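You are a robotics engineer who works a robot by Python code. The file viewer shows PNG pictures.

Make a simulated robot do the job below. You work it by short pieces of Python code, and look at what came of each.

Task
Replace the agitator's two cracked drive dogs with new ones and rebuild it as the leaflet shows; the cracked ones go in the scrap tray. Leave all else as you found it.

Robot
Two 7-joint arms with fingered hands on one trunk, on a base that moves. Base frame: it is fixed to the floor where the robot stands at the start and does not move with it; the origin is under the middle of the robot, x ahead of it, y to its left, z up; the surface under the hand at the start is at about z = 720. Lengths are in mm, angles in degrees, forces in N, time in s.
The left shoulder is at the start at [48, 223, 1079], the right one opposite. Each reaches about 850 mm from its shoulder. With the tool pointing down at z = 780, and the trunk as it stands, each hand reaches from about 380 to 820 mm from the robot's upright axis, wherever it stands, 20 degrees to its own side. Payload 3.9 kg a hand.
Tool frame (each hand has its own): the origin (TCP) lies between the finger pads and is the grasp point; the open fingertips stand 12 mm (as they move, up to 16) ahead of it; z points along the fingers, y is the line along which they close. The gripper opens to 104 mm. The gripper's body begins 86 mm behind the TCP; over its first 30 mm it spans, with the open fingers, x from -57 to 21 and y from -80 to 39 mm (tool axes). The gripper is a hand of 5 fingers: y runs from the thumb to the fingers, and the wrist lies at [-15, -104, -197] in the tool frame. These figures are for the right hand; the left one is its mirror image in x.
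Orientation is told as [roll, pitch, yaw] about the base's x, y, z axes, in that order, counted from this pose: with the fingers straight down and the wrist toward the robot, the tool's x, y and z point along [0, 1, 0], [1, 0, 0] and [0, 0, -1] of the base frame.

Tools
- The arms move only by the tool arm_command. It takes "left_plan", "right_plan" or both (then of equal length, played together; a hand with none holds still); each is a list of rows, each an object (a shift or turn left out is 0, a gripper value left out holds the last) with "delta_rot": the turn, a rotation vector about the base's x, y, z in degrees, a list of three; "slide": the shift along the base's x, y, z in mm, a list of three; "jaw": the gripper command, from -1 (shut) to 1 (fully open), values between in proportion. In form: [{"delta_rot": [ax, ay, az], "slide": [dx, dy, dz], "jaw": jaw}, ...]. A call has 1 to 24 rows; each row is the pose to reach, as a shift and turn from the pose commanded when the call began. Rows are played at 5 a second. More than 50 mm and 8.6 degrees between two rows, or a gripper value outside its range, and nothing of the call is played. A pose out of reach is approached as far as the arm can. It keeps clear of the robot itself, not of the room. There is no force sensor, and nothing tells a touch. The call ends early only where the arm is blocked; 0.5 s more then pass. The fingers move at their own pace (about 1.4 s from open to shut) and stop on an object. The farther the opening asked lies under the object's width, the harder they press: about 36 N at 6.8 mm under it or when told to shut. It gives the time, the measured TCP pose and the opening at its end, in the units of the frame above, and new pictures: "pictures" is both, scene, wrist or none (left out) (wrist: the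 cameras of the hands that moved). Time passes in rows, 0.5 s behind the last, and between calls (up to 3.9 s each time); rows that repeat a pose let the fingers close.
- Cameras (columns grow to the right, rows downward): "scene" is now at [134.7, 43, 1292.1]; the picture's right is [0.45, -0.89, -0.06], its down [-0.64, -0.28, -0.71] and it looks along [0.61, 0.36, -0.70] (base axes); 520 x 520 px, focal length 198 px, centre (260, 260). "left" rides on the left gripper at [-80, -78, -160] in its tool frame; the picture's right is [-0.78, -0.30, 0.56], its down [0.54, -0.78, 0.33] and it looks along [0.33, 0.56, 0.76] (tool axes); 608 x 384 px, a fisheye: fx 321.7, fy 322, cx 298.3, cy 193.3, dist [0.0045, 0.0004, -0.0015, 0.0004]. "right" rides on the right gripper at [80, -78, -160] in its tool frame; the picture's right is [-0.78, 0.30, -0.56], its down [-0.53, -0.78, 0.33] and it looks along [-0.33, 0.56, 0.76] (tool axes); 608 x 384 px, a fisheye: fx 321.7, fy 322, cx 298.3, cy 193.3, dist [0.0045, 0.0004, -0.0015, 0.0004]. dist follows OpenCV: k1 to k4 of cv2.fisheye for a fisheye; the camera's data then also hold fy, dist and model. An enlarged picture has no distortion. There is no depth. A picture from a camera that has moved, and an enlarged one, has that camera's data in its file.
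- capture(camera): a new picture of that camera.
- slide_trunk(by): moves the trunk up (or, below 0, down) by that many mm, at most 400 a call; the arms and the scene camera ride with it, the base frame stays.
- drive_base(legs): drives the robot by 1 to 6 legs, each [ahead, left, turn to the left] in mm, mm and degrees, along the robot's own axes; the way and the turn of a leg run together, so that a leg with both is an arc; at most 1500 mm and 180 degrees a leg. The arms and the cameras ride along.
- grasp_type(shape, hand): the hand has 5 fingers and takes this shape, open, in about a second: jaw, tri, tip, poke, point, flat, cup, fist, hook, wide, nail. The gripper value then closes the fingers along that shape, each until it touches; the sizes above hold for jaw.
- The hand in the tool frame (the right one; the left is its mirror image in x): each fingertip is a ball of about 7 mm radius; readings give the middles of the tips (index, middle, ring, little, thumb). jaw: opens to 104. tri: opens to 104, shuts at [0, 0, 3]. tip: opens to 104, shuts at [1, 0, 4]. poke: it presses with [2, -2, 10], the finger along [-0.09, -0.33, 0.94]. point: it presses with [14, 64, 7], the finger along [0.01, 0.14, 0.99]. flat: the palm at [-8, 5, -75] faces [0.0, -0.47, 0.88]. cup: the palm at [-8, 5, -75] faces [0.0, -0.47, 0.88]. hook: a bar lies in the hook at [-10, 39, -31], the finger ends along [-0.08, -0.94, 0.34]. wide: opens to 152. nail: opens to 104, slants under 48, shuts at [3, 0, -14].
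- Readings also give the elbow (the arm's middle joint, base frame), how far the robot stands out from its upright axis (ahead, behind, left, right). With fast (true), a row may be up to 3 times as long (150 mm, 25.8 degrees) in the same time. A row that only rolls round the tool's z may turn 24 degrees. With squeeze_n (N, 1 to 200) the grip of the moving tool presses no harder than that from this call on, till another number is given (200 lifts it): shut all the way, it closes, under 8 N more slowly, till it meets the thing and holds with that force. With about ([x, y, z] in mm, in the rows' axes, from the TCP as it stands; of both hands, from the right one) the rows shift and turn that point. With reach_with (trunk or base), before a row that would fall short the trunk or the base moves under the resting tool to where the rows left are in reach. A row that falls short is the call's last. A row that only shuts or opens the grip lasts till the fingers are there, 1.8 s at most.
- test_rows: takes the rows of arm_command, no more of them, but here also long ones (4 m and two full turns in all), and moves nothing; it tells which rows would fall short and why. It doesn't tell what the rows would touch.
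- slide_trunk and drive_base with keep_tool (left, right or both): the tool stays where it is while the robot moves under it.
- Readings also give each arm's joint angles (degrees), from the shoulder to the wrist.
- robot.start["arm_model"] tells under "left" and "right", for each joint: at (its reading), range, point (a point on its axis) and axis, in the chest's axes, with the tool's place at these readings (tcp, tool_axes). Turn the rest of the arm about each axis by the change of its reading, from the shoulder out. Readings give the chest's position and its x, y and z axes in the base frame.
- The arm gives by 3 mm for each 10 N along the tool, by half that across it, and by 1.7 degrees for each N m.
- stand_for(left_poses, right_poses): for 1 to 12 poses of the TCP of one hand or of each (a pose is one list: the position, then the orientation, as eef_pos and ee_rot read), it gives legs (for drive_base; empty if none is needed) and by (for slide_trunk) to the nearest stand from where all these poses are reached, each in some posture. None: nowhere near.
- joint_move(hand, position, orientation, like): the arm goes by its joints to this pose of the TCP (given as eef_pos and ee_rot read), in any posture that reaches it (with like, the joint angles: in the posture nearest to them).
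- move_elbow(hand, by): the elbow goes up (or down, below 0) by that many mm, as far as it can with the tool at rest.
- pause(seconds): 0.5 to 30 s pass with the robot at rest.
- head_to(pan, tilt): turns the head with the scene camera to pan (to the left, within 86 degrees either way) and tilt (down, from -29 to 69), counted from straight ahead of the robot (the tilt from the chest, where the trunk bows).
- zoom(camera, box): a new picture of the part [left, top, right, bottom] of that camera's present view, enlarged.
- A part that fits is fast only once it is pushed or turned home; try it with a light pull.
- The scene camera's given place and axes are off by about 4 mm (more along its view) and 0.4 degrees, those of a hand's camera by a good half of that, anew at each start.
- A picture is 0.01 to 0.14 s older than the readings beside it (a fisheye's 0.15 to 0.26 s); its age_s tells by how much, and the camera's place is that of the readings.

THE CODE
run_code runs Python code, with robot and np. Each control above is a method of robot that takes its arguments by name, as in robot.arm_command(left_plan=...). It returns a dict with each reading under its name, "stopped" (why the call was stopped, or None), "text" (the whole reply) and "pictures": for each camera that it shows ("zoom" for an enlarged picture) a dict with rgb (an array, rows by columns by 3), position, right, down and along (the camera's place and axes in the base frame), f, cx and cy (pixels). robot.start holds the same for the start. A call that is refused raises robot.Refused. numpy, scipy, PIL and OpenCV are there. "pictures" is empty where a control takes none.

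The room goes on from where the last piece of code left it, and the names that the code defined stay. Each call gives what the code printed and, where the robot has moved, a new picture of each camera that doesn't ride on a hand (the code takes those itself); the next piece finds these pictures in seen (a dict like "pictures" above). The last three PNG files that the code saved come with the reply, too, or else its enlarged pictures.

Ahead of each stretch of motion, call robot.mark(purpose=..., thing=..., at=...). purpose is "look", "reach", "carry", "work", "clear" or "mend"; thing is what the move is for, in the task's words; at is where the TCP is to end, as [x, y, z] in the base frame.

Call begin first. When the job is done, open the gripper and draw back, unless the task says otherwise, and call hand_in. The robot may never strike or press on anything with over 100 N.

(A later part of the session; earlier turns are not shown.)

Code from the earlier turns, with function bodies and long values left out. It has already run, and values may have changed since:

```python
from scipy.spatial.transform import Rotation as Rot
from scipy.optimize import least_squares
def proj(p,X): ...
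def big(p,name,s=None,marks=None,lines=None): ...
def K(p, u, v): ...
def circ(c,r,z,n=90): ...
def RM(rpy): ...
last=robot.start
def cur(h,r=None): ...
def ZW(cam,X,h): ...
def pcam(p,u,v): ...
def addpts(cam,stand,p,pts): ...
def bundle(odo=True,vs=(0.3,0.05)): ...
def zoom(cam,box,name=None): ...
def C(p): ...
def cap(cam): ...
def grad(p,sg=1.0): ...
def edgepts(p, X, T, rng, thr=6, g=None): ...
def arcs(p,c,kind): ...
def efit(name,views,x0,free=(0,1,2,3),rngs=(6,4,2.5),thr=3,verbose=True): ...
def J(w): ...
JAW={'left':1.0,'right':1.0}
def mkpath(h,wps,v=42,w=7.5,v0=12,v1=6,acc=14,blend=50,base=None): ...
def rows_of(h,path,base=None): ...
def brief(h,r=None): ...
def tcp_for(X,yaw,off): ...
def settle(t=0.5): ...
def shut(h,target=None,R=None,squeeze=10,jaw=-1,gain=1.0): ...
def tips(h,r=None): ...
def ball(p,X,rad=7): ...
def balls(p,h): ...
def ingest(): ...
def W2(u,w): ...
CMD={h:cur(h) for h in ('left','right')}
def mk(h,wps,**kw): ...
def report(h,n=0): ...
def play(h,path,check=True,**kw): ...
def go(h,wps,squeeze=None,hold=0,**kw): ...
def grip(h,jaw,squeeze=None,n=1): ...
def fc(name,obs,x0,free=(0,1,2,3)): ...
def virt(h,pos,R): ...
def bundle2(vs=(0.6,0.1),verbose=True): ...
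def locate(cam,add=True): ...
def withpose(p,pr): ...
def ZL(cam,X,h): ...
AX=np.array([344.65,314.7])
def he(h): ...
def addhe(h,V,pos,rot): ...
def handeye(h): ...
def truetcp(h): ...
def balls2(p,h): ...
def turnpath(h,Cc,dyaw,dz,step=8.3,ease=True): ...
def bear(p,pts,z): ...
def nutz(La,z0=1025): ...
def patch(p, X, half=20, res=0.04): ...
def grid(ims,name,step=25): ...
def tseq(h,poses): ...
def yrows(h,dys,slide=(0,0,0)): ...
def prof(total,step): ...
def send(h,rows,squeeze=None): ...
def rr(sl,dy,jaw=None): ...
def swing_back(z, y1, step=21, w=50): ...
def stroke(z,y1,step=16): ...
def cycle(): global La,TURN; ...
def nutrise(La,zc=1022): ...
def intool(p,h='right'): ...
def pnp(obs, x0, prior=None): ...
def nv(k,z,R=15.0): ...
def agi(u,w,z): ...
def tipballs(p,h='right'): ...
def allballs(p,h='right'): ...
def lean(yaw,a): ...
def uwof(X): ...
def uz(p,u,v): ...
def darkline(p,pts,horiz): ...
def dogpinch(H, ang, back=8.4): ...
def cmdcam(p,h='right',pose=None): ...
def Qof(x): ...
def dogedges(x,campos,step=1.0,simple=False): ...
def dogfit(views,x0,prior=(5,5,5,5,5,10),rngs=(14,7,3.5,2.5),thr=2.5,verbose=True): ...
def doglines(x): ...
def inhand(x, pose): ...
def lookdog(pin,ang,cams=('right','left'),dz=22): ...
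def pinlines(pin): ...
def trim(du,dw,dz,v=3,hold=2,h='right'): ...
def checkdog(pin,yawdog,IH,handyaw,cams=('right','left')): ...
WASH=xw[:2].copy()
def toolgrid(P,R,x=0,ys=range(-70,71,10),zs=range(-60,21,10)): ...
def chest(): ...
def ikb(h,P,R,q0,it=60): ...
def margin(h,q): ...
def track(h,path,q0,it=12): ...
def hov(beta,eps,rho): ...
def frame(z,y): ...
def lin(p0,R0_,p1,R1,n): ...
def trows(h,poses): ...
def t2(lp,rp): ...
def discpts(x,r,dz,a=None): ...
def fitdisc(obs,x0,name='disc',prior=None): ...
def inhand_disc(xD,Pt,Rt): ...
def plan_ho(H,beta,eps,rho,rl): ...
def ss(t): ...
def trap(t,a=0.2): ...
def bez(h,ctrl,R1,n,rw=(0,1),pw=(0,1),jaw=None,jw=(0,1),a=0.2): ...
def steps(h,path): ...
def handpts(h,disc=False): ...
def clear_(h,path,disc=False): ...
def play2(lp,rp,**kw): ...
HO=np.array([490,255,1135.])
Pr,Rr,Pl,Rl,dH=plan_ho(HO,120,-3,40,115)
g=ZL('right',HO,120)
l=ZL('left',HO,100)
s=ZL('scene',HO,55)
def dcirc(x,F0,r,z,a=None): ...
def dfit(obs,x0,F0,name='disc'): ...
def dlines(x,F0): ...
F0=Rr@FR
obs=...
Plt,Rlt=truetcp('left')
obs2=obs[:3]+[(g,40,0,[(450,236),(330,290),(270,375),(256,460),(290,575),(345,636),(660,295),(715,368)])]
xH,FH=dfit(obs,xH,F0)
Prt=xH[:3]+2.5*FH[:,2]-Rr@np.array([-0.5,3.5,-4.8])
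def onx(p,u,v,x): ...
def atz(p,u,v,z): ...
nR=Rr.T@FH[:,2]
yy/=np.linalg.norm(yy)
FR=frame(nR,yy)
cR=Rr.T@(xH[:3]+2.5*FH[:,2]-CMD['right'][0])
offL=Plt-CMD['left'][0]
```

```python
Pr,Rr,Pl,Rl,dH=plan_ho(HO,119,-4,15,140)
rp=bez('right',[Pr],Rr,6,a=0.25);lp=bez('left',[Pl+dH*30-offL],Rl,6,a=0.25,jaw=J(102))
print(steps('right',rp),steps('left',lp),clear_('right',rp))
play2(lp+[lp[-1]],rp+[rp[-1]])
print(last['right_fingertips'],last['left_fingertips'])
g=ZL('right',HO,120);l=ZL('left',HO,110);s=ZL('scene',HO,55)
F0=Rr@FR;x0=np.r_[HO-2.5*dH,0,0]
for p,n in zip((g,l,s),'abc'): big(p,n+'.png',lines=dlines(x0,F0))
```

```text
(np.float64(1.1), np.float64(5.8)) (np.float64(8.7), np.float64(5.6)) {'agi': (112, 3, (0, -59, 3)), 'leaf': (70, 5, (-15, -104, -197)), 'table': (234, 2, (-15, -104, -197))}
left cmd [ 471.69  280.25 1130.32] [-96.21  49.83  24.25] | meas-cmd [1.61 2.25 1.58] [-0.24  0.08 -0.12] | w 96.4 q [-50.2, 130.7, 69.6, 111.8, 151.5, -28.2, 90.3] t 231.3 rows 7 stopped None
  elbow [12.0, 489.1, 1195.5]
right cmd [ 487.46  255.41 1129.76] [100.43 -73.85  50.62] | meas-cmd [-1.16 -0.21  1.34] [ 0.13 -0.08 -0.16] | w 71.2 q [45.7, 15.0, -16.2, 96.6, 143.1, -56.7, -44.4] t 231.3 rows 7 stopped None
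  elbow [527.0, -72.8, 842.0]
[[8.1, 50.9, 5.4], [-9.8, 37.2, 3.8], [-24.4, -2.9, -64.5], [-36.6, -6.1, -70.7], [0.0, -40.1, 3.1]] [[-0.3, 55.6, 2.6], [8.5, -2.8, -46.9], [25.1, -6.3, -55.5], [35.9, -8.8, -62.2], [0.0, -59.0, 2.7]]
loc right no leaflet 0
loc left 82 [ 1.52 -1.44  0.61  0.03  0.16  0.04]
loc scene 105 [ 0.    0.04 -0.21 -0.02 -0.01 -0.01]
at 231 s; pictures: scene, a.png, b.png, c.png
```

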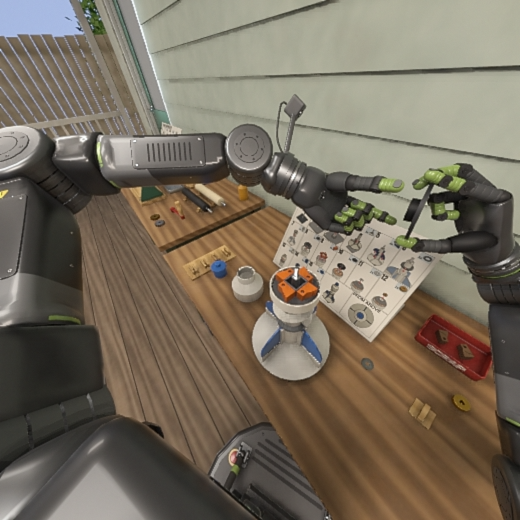

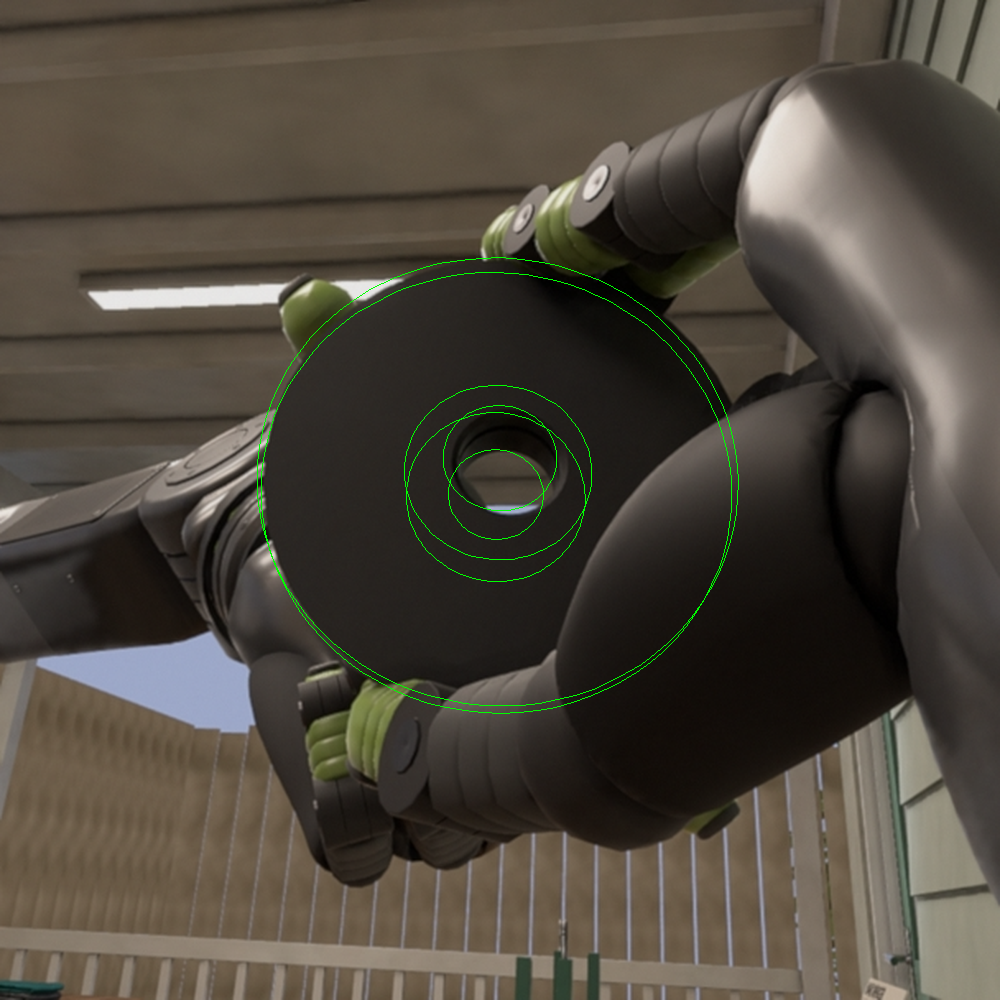

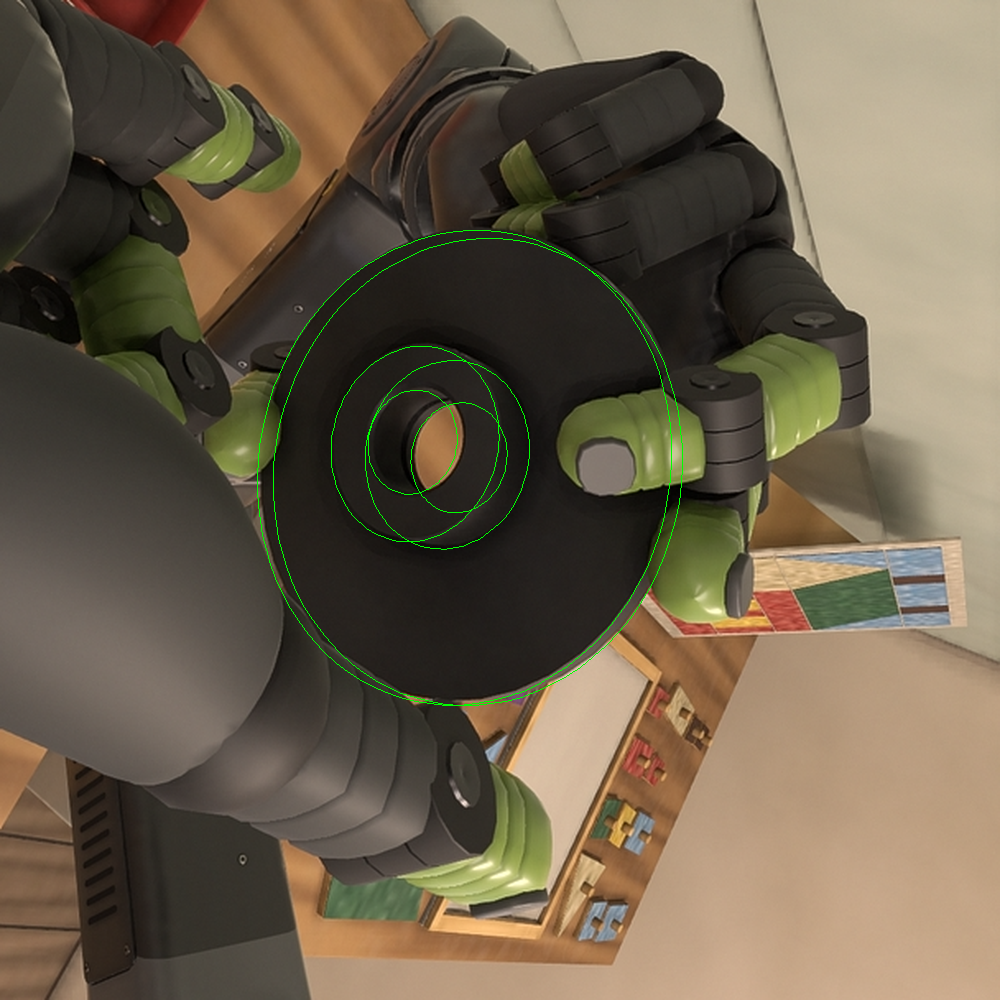

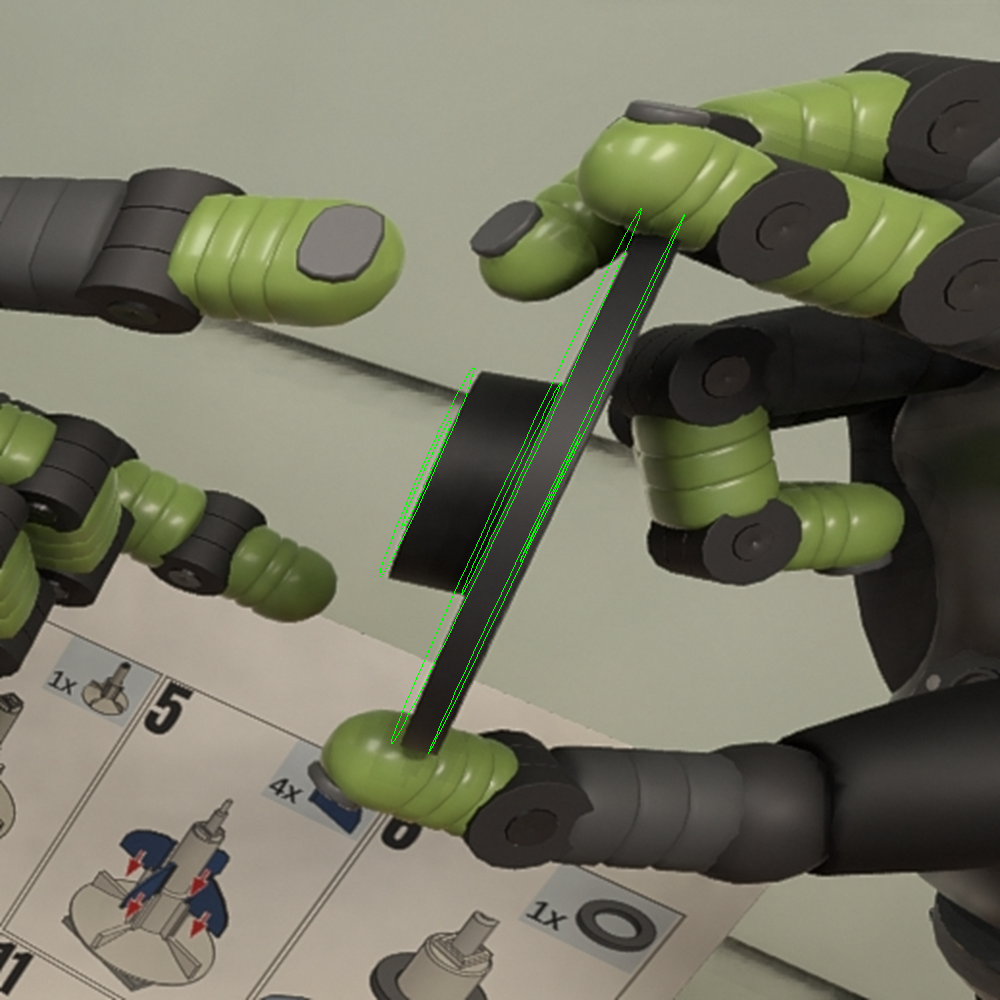

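```python
def silfit(views,x0,F0,rngs=(6,3),name='sil',thr=5,mask=None):
    """fit to the outline of the disc (plate and hub) in several pictures"""
    x=np.array(x0,float);G=[grad(p) for p in views];a=np.radians(np.arange(0,360,3.))
    from scipy.spatial import ConvexHull
    for rng in rngs:
        D=[]
        for k,(p,gr) in enumerate(zip(views,G)):
            for r,zs in ((40,(0,5)),(16,(5,16))):
                PP=[dcirc(x,F0,r,z,a) for z in zs];uv=np.vstack([proj(p,X) for X in PP]);hull=ConvexHull(uv).vertices
                for j,z in enumerate(zs):
                    if r==16 and (z==5 or (p['position']-x[:3])@F0[:,2]<-30): continue
                    idx=np.array(sorted(v-j*len(a) for v in hull if j*len(a)<=v<(j+1)*len(a)))
                    if len(idx)==0: continue
                    T=dcirc(x,F0,r,z,a[idx]+1e-3)-PP[j][idx];T/=np.linalg.norm(T,axis=1)[:,None]
                    i,e,n=edgepts(p,PP[j][idx],T,rng,thr,gr)
                    if len(i): D.append((p,r,z,a[idx][i],e[i],n[i]))
        def res(y): return np.concatenate([((proj(p,dcirc(y,F0,r,z,aa))-e)*n).sum(1) for p,r,z,aa,e,n in D])
        s_=least_squares(res,x,loss='cauchy',f_scale=0.7);x=s_.x
    F=F0@Rot.from_rotvec([x[3],x[4],0],degrees=True).as_matrix()
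    print(name,x,'axis',F[:,2],'n',[len(d[3]) for d in D],'med',np.median(np.abs(s_.fun)).round(2));return x,F
xH,FH=silfit([l,s],x0,F0,rngs=(9,5,2.5))
for p,n in zip((l,s),'bc'): big(p,n+'.png',lines=dlines(xH,F0))
Plt,Rlt=truetcp('left');print('left true-cmd',Plt-CMD['left'][0])
cL=Rlt.T@(xH[:3]+2.5*FH[:,2]-Plt);print('mid plane centre in left tool',cL,'axis',Rlt.T@FH[:,2])
```

```text
sil [ 492.37  252.13 1134.76    0.02    0.22] axis [-0.49  0.87 -0.07] n [27, 59, 58, 60, 47, 59] med 0.25
left true-cmd [3.13 1.3  2.52]
mid plane centre in left tool [-0.48  1.19 31.79] axis [ 0.   -0.01 -1.  ]
at 231 s; pictures: b.png, c.png
```

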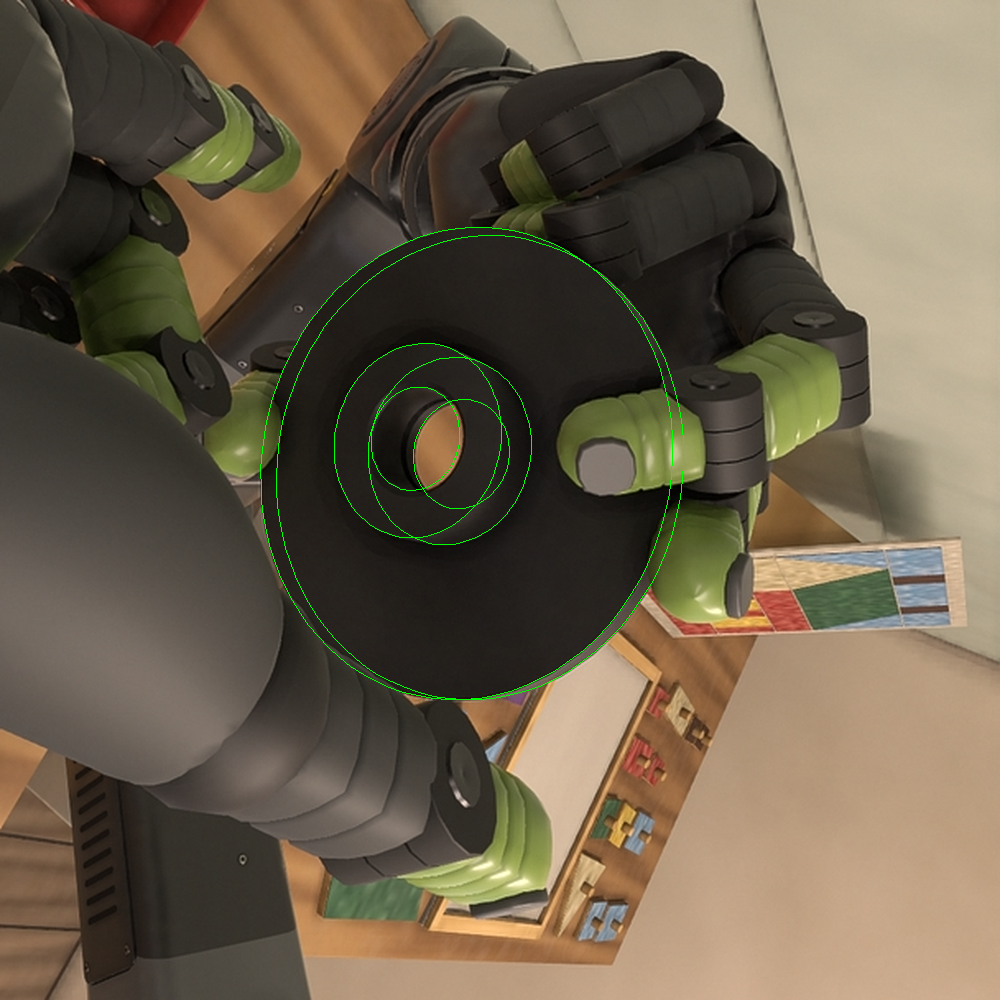

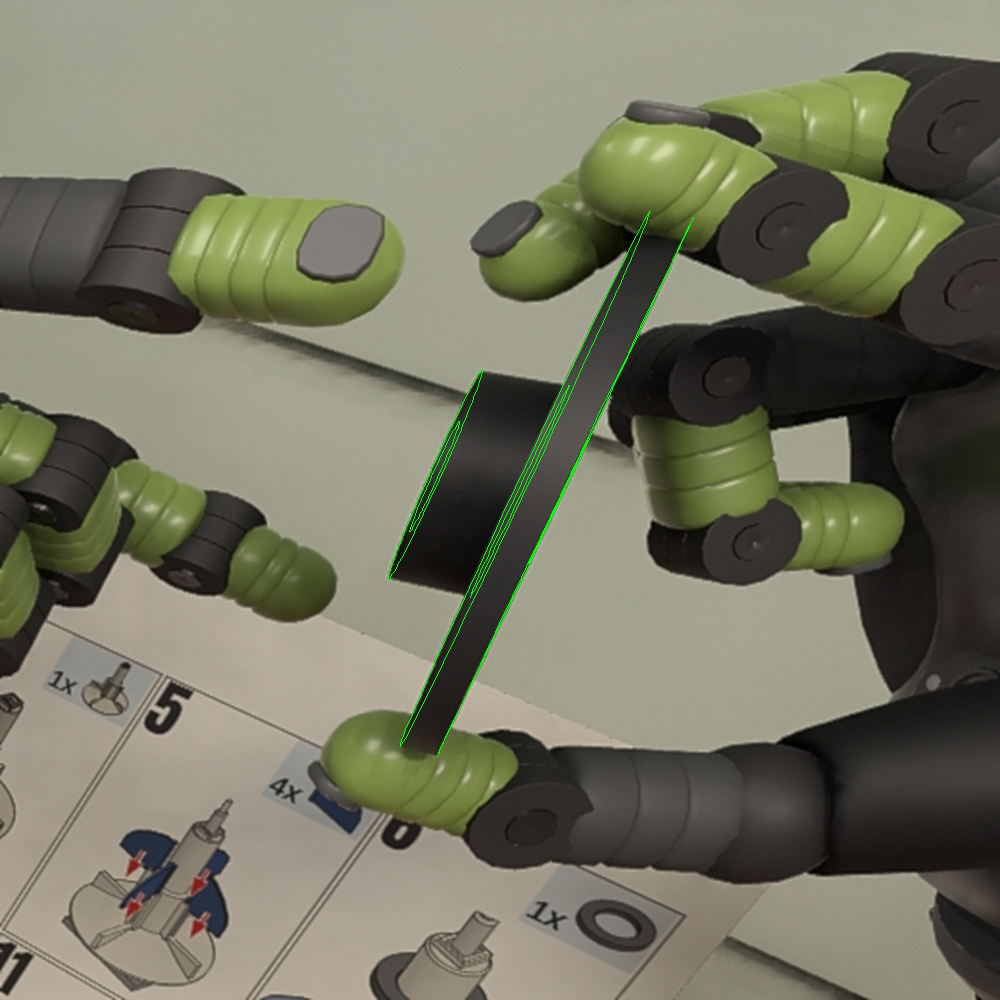

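```python
tgt=CMD['left'][0]+Rlt@(cL-[0,1,1.0])
lp=bez('left',[tgt],Rl,5,a=0.3,jaw=J(96),jw=(0.5,1))
play('left',lp+[lp[-1]])
l=ZL('left',HO,120);s=ZL('scene',HO,55)
xH,FH=silfit([l,s],xH,F0,rngs=(5,2.5))
Plt,Rlt=truetcp('left');cL=Rlt.T@(xH[:3]+2.5*FH[:,2]-Plt);print('mid plane centre in left tool',cL,'axis',Rlt.T@FH[:,2],last['left_fingertips'])
for p,n in zip((l,s),'bc'): big(p,n+'.png',lines=dlines(xH,F0)+tipballs(p,'left'))
```

```text
left cmd [ 486.95  253.62 1132.75] [-96.21  49.83  24.25] | meas-cmd [2.05 1.18 0.05] [-0.24  0.08 -0.12] | w 92.7 q [-49.3, 135.3, 69.6, 112.4, 149.3, -24.1, 95.2] t 232.7 rows 6 stopped None
loc left 78 [-0.71 -1.73  1.11  0.16  0.11  0.12]
loc scene 107 [ 0.11 -0.04 -0.04 -0.03 -0.02 -0.  ]
sil [ 492.51  252.01 1134.42   -0.13   -0.05] axis [-0.48  0.87 -0.07] n [22, 33, 28, 47, 43, 55] med 0.26
mid plane centre in left tool [-0.81  1.47  1.17] axis [-0. -0. -1.] [[0.0, 55.1, 3.3], [8.5, -2.8, -46.9], [25.1, -6.3, -55.5], [35.9, -8.8, -62.2], [0.2, -55.5, 2.8]]
at 233 s; pictures: scene, b.png, c.png
```

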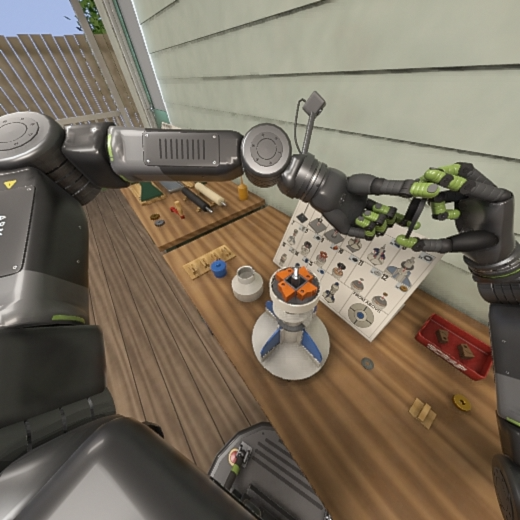

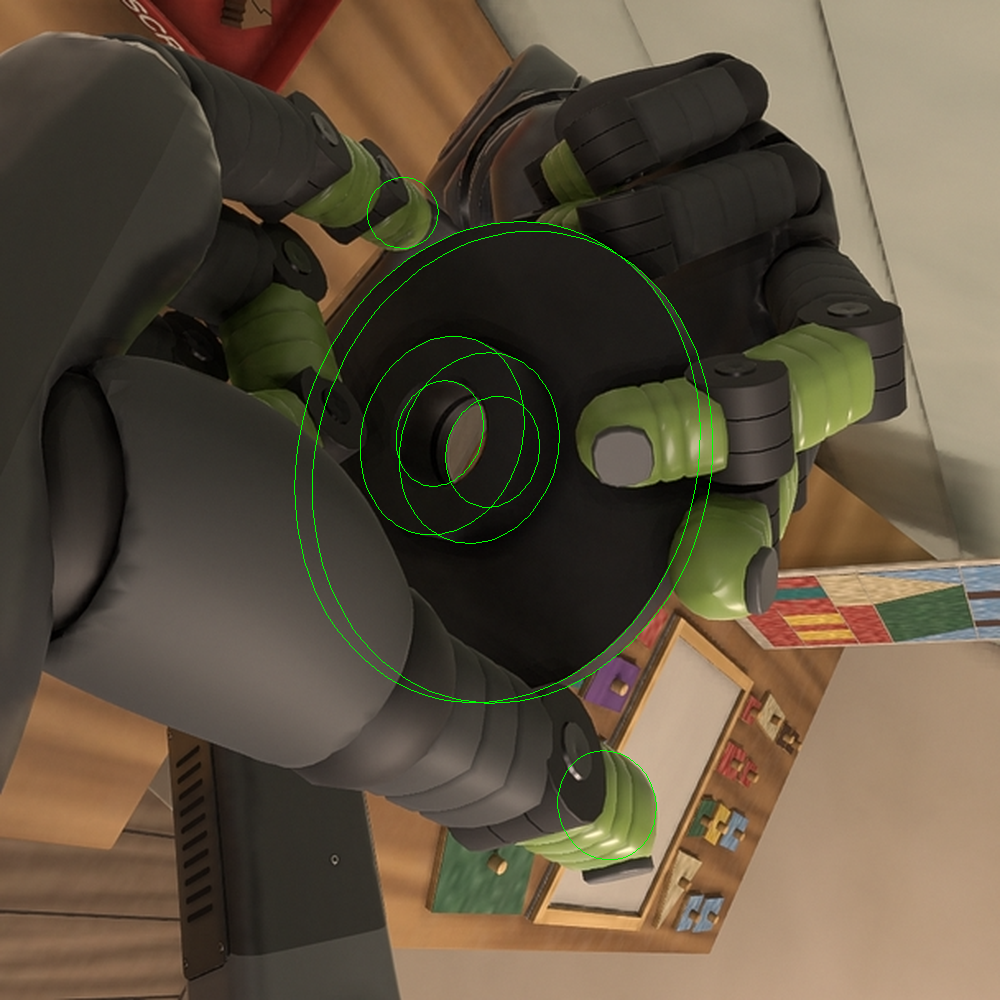

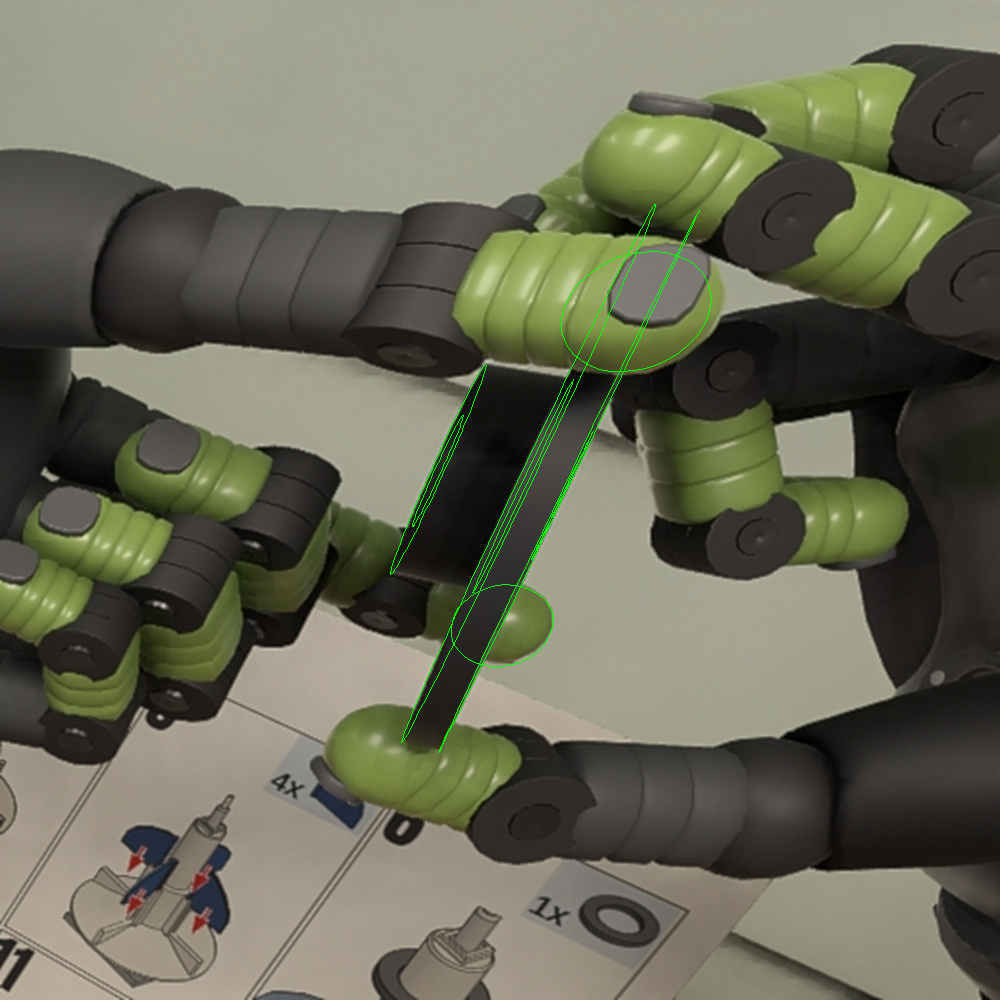

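```python
p=CMD['left'][0]+Rlt@np.array([-0.8,0.2,0.3])
play('left',[(p,Rl,JAW['left']),(p,Rl,-1),(p,Rl,-1),(p,Rl,-1)],squeeze_n=11)
print(last['left_fingertips'],last['right_fingertips'],last['right_gripper_width'])
l=ZL('left',HO,120);s=ZL('scene',HO,55)
xH,FH=silfit([l,s],xH,F0,rngs=(5,2.5))
Plt,Rlt=truetcp('left');cL=Rlt.T@(xH[:3]+2.5*FH[:,2]-Plt);print('mid plane centre in left tool',cL,'axis',Rlt.T@FH[:,2])
for p,n in zip((l,s),'bc'): big(p,n+'.png',lines=dlines(xH,F0)+tipballs(p,'left'))
big(ZW('right',HO,130),'a.png')
```

```text
left cmd [ 487.73  253.74 1133.13] [-96.21  49.83  24.25] | meas-cmd [ 3.17 -0.14  1.77] [-0.24  0.08 -0.22] | w 72.3 q [-49.2, 135.6, 69.6, 112.3, 149.4, -23.9, 95.3] t 234.7 rows 4 stopped None
[[0.6, 43.6, 3.9], [9.2, -3.2, -53.1], [24.3, -7.3, -60.6], [35.5, -6.5, -67.4], [0.4, -42.4, 3.2]] [[9.5, 49.8, 5.1], [-9.8, 37.2, 3.8], [-24.4, -2.9, -64.5], [-36.6, -6.1, -70.7], [-1.3, -40.3, 3.3]] 71.3
loc left 76 [ 1.84 -1.84  2.62  0.1   0.1   0.1 ]
loc scene 108 [ 0.15  0.21  0.04 -0.04 -0.01  0.  ]
sil [ 492.57  252.63 1134.97   -0.3    -0.87] axis [-0.47  0.88 -0.07] n [21, 30, 24, 50, 41, 42] med 0.24
mid plane centre in left tool [ 0.45  1.06 -2.4 ] axis [-0.01  0.01 -1.  ]
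at 235 s; pictures: scene, b.png, c.png, a.png
```

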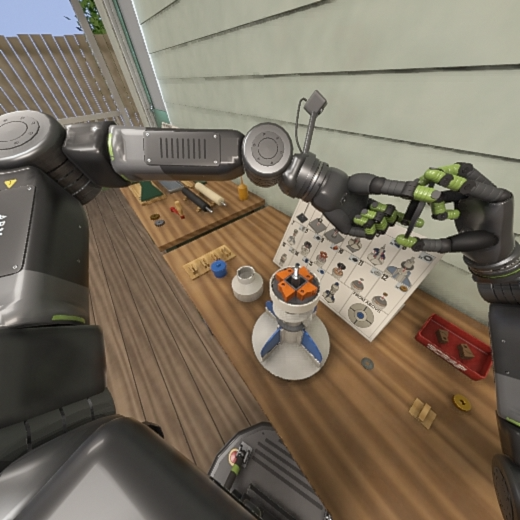

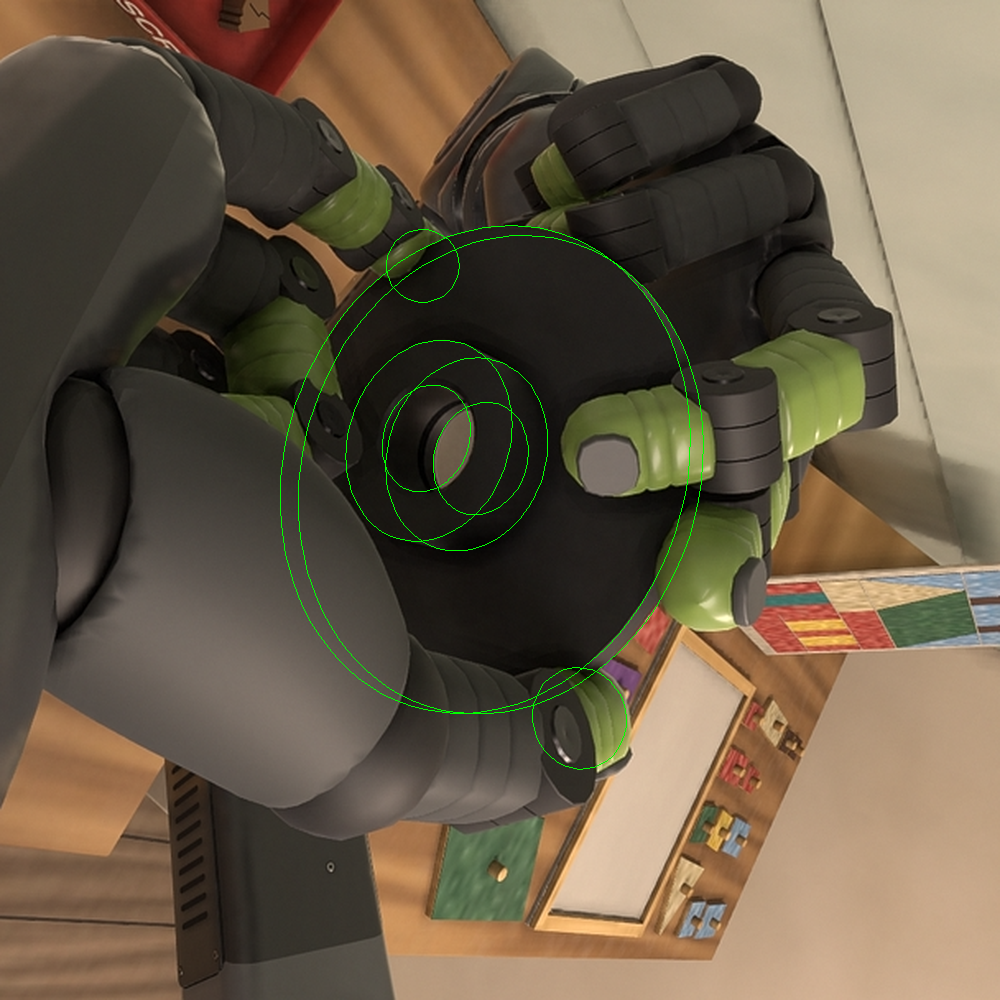

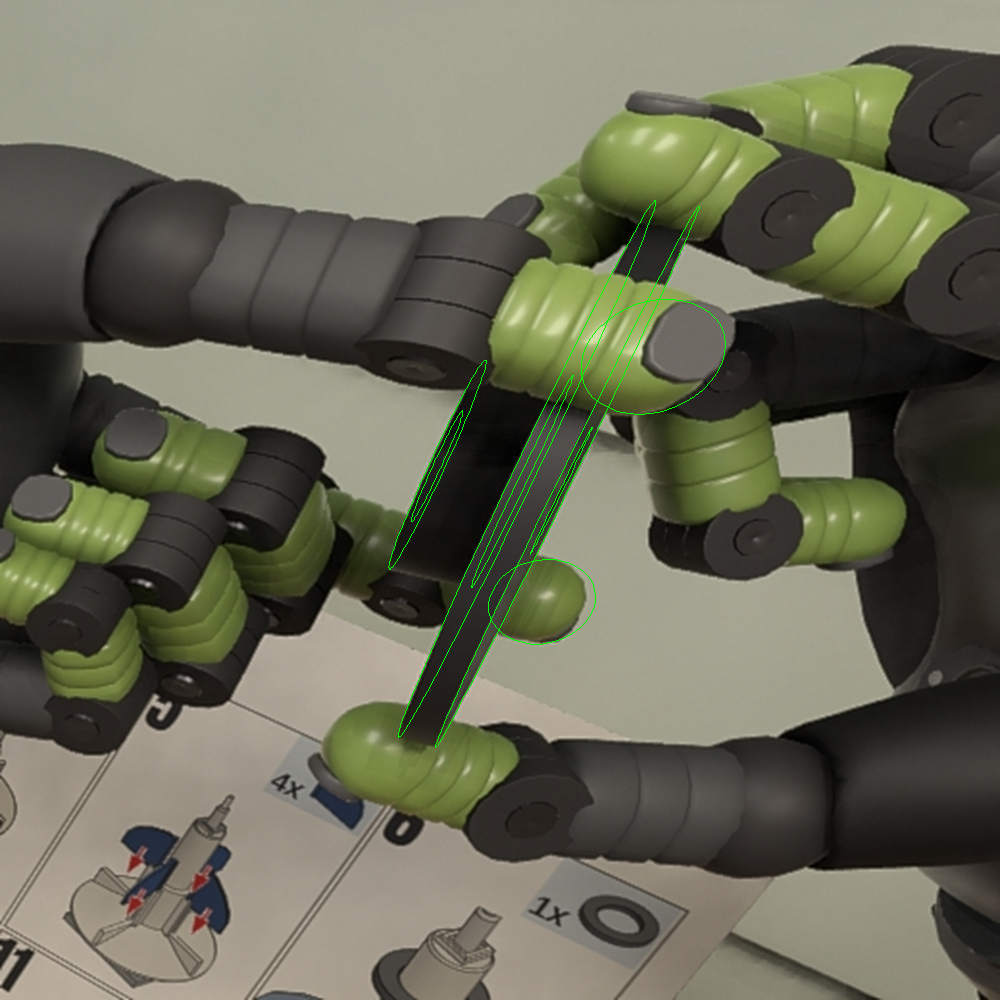

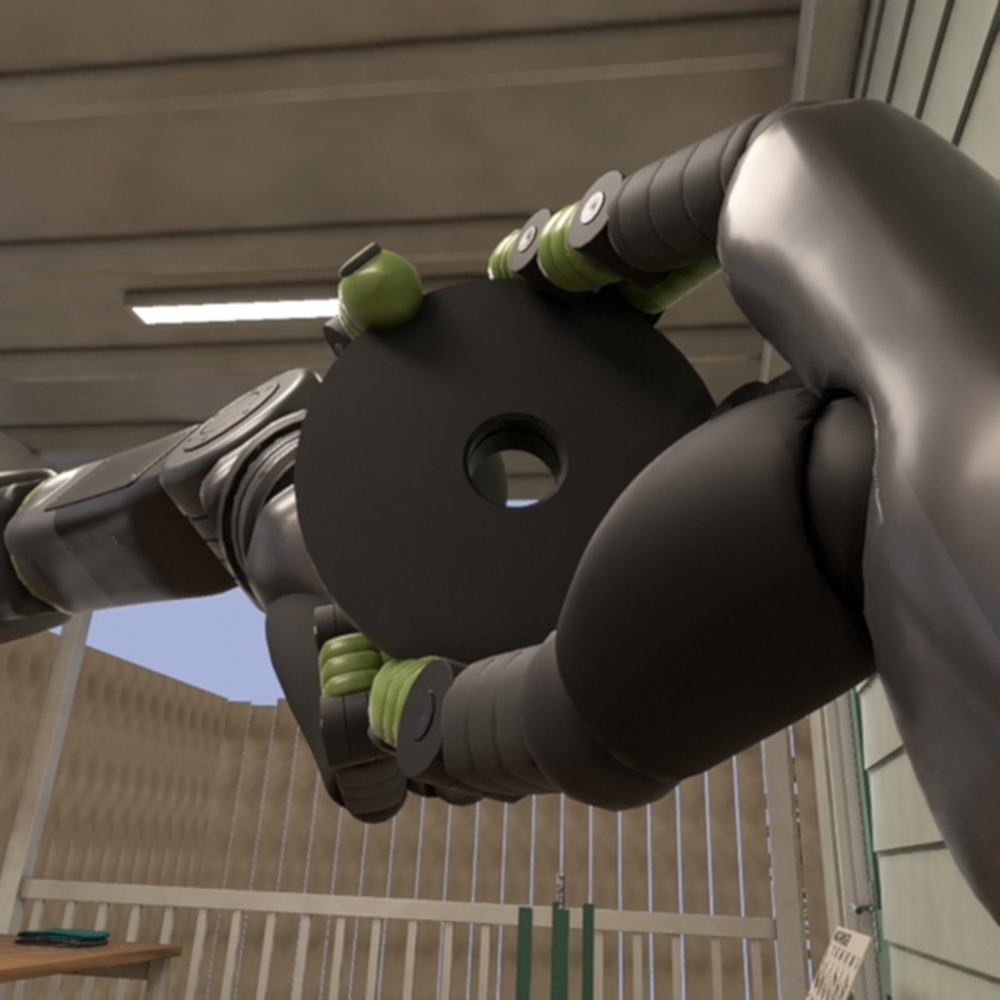

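```python
grip('right',1.0)
l=ZL('left',HO,120);s=ZL('scene',HO,55)
xH2,FH2=silfit([l,s],xH,F0,rngs=(9,5,2.5))
Plt,Rlt=truetcp('left');cL=Rlt.T@(xH2[:3]+2.5*FH2[:,2]-Plt);print('mid plane centre in left tool',cL,'axis',Rlt.T@FH2[:,2],last['left_fingertips'])
for p,n in zip((l,s),'bc'): big(p,n+'.png',lines=dlines(xH2,F0))
```

```text
right cmd [ 487.46  255.41 1129.76] [100.43 -73.85  50.62] | meas-cmd [-1.46  0.19 -0.16] [ 0.04 -0.04 -0.25] | w 96.4 q [45.8, 15.1, -16.2, 96.7, 143.1, -56.6, -44.3] t 239.9 rows 0 stopped None
  tips [[10.1, 57.2, 3.4], [-9.2, 59.1, 2.9], [-25.0, -7.0, -55.1], [-35.7, -9.2, -61.9], [-0.2, -60.0, 1.1]]
loc left 77 [ 1.85 -1.92  2.65  0.11  0.11  0.08]
loc scene 108 [ 0.15  0.16 -0.   -0.03 -0.01 -0.  ]
sil [ 492.17  253.24 1134.52    0.82   -0.21] axis [-0.48  0.87 -0.08] n [34, 23, 27, 57, 48, 47] med 0.22
mid plane centre in left tool [ 0.94  1.31 -2.95] axis [ 0.01  0.01 -1.  ] [[0.6, 43.6, 3.9], [8.4, -2.0, -57.6], [25.1, -4.9, -66.1], [36.2, -6.4, -70.3], [0.4, -42.4, 3.2]]
at 246 s; pictures: scene, b.png, c.png
```

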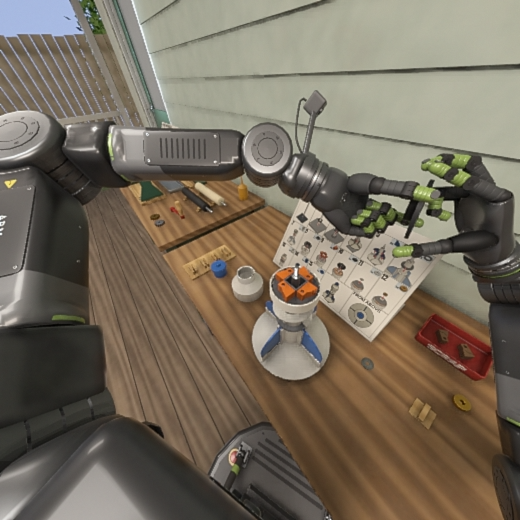

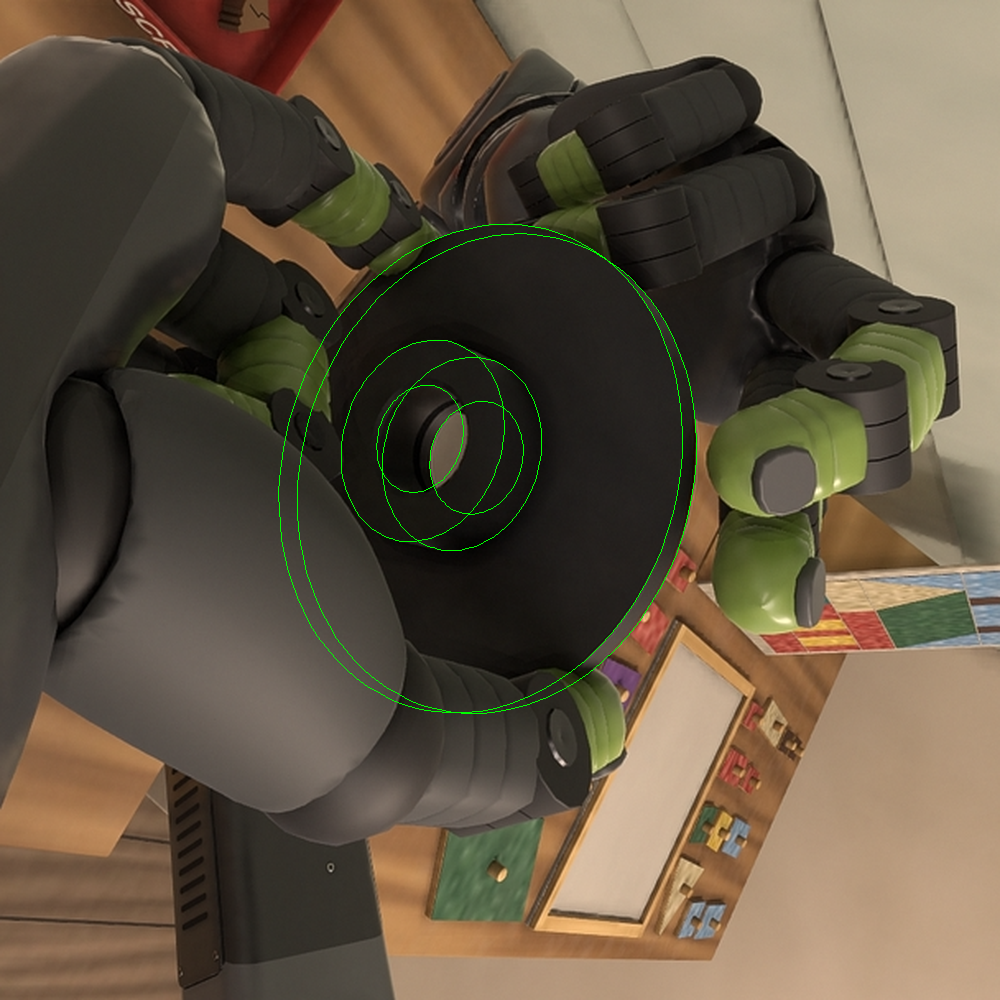

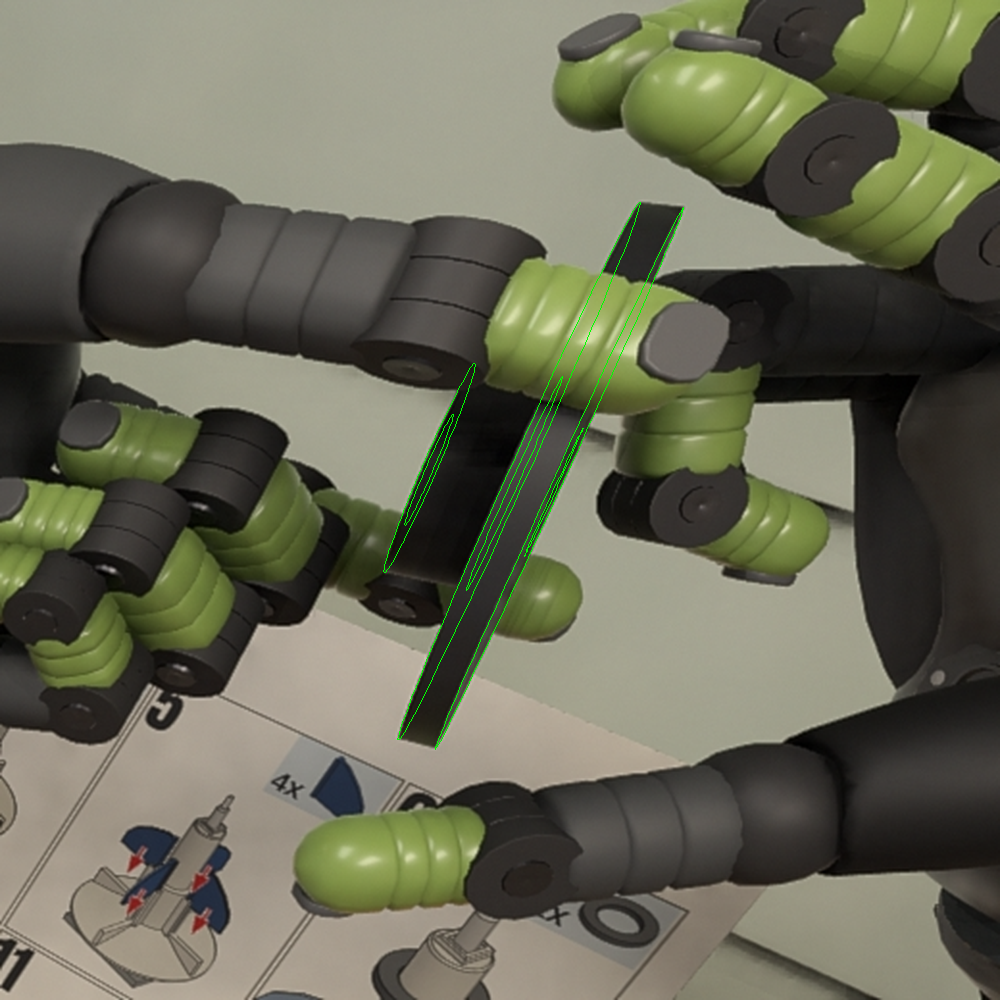

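```python
cLh=cL.copy();nL=Rlt.T@FH2[:,2]
RD=RM([0,0,-18])
Pab=np.array([*AX,1050.])-RD@np.array([cLh[0],cLh[1],0])-[2,0,0]
n=23
lp=bez('left',[CMD['left'][0]+dH*90+[0,0,5],[Pab[0]+10,Pab[1]+10,1150],Pab],RD,n,rw=(0.1,0.92),a=0.18)
YW=115;RW=RM([0,0,YW])
rp=bez('right',[CMD['right'][0]-dH*110,[520,170,1050],[*WASH,880]],RW,n,rw=(0.13,0.9),a=0.2)
print(steps('left',lp),steps('right',rp));print(clear_('left',lp,True));print(clear_('right',rp))
o=track('right',rp,last['right_joint angles'],it=6);print([int(x[2][3][2]) for x in o],o[-1][0].round())
o=track('left',lp,last['left_joint angles'],it=6);print(o[-1][0].round(),o[-1][2][3],max(x[1] for x in o))
print([round(np.linalg.norm(a[0]-b[0])) for a,b in zip(lp,rp)])
print(robot.test_rows(left_plan=rows_of('left',lp,CMD['left']),right_plan=rows_of('right',rp,CMD['right']))['text'][:300])
```

```text
(np.float64(11.5), np.float64(8.2)) (np.float64(16.8), np.float64(6.7))
{'agi': (12, 22, (np.float64(21.327406140368318), np.float64(21.098382576012305), 0)), 'leaf': (177, 0, (0, 62, -30)), 'table': (314, 22, (np.float64(30.0), np.float64(0.0), 0))}
{'agi': (57, 22, (0, 59, 3)), 'leaf': (71, 0, (-15, -104, -197)), 'table': (147, 22, (0, 59, 3))}
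[836, 832, 829, 827, 828, 831, 836, 842, 848, 854, 862, 870, 880, 890, 900, 911, 922, 931, 936, 938, 938, 939, 942] [ 62.  42. -46. 121.  80. -81.  -8.]
[-36. 126.  70. 124. 118. -55.   7.] [ -36.74  466.51 1225.4 ] 0.054673003160975085
[4, 12, 28, 50, 77, 104, 128, 149, 168, 184, 199, 213, 226, 236, 245, 253, 258, 263, 265, 267, 268, 268, 268]
every row is in reach
left fingertips at the last pose, as now bent (base frame): [[384.0, 301.0, 1047.0], [343.0, 324.0, 1109.0], [347.0, 340.0, 1117.0], [348.0, 352.0, 1121.0], [303.0, 328.0, 1048.0]]
right fingertips at the last pose, as now bent (base frame): [[470.0, 232.0, 877.0], [485.0, 241.
at 248 s; pictures: scene
```

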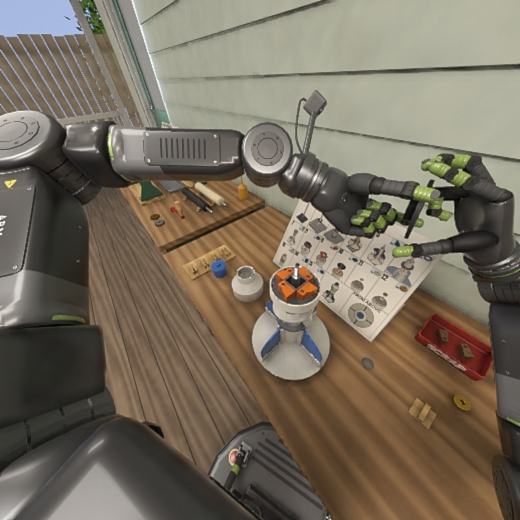

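```python
robot.mark(purpose='carry',thing='disc (hub up) onto the shaft',at=[float(AX[0]),float(AX[1]),996.0])
play2(lp+[lp[-1]],rp+[rp[-1]])
Plt,Rlt=truetcp('left');print(Plt-CMD['left'][0],last['left_fingertips'])
FU=np.eye(3);x0=np.r_[Plt+Rlt@(cLh-2.5*nL),0,0]
l=ZL('left',x0[:3]-[0,0,10],120);s=ZL('scene',x0[:3]-[0,0,10],40)
xA,FA=silfit([l,s],x0,FU,rngs=(12,6,2.5))
print('off axis',xA[:2]-AX,'in tool',Rlt.T@(xA[:3]+2.5*FA[:,2]-Plt))
studl=[circ(AX,4,1028.5),circ(AX,8,1004)]
for p,n in zip((l,s),'bc'): big(p,n+'.png',lines=dlines(xA,FU)+studl)
```

```text
left cmd [ 341.11  314.21 1050.  ] [  0.   0. -18.] | meas-cmd [3.49 0.79 0.3 ] [-0.   0.  -0.1] | w 70.2 q [-47.4, 125.0, 83.4, 123.4, 112.8, -61.0, 10.7] t 252.8 rows 24 stopped None
  elbow [-26.3, 482.7, 1202.8]
right cmd [502.66 184.35 880.  ] [  0.   0. 115.] | meas-cmd [ 0.34  0.75 -0.1 ] [ 0.18  0.08 -0.1 ] | w 96.4 q [61.5, 43.2, -47.0, 120.7, 80.4, -79.4, -8.2] t 252.8 rows 24 stopped None
  elbow [614.4, -173.3, 947.2]
loc left 27 [-0.66 -4.39 -0.87 -0.13 -0.31  0.  ]
[ 2.54 -1.56 -1.8 ] [[0.6, 43.6, 3.9], [8.4, -2.0, -57.6], [25.1, -4.9, -66.1], [36.2, -6.4, -70.3], [0.1, -40.7, 3.7]]
loc scene 65 [-0.35  0.06 -0.46  0.01  0.02 -0.02]
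sil [ 344.17  313.33 1051.53    1.56    2.87] axis [ 0.05 -0.03  1.  ] n [33, 27, 30, 19, 30] med 0.54
off axis [-0.48 -1.37] in tool [ 0.8   0.45 -5.81]
at 259 s; pictures: scene, b.png, c.png
```

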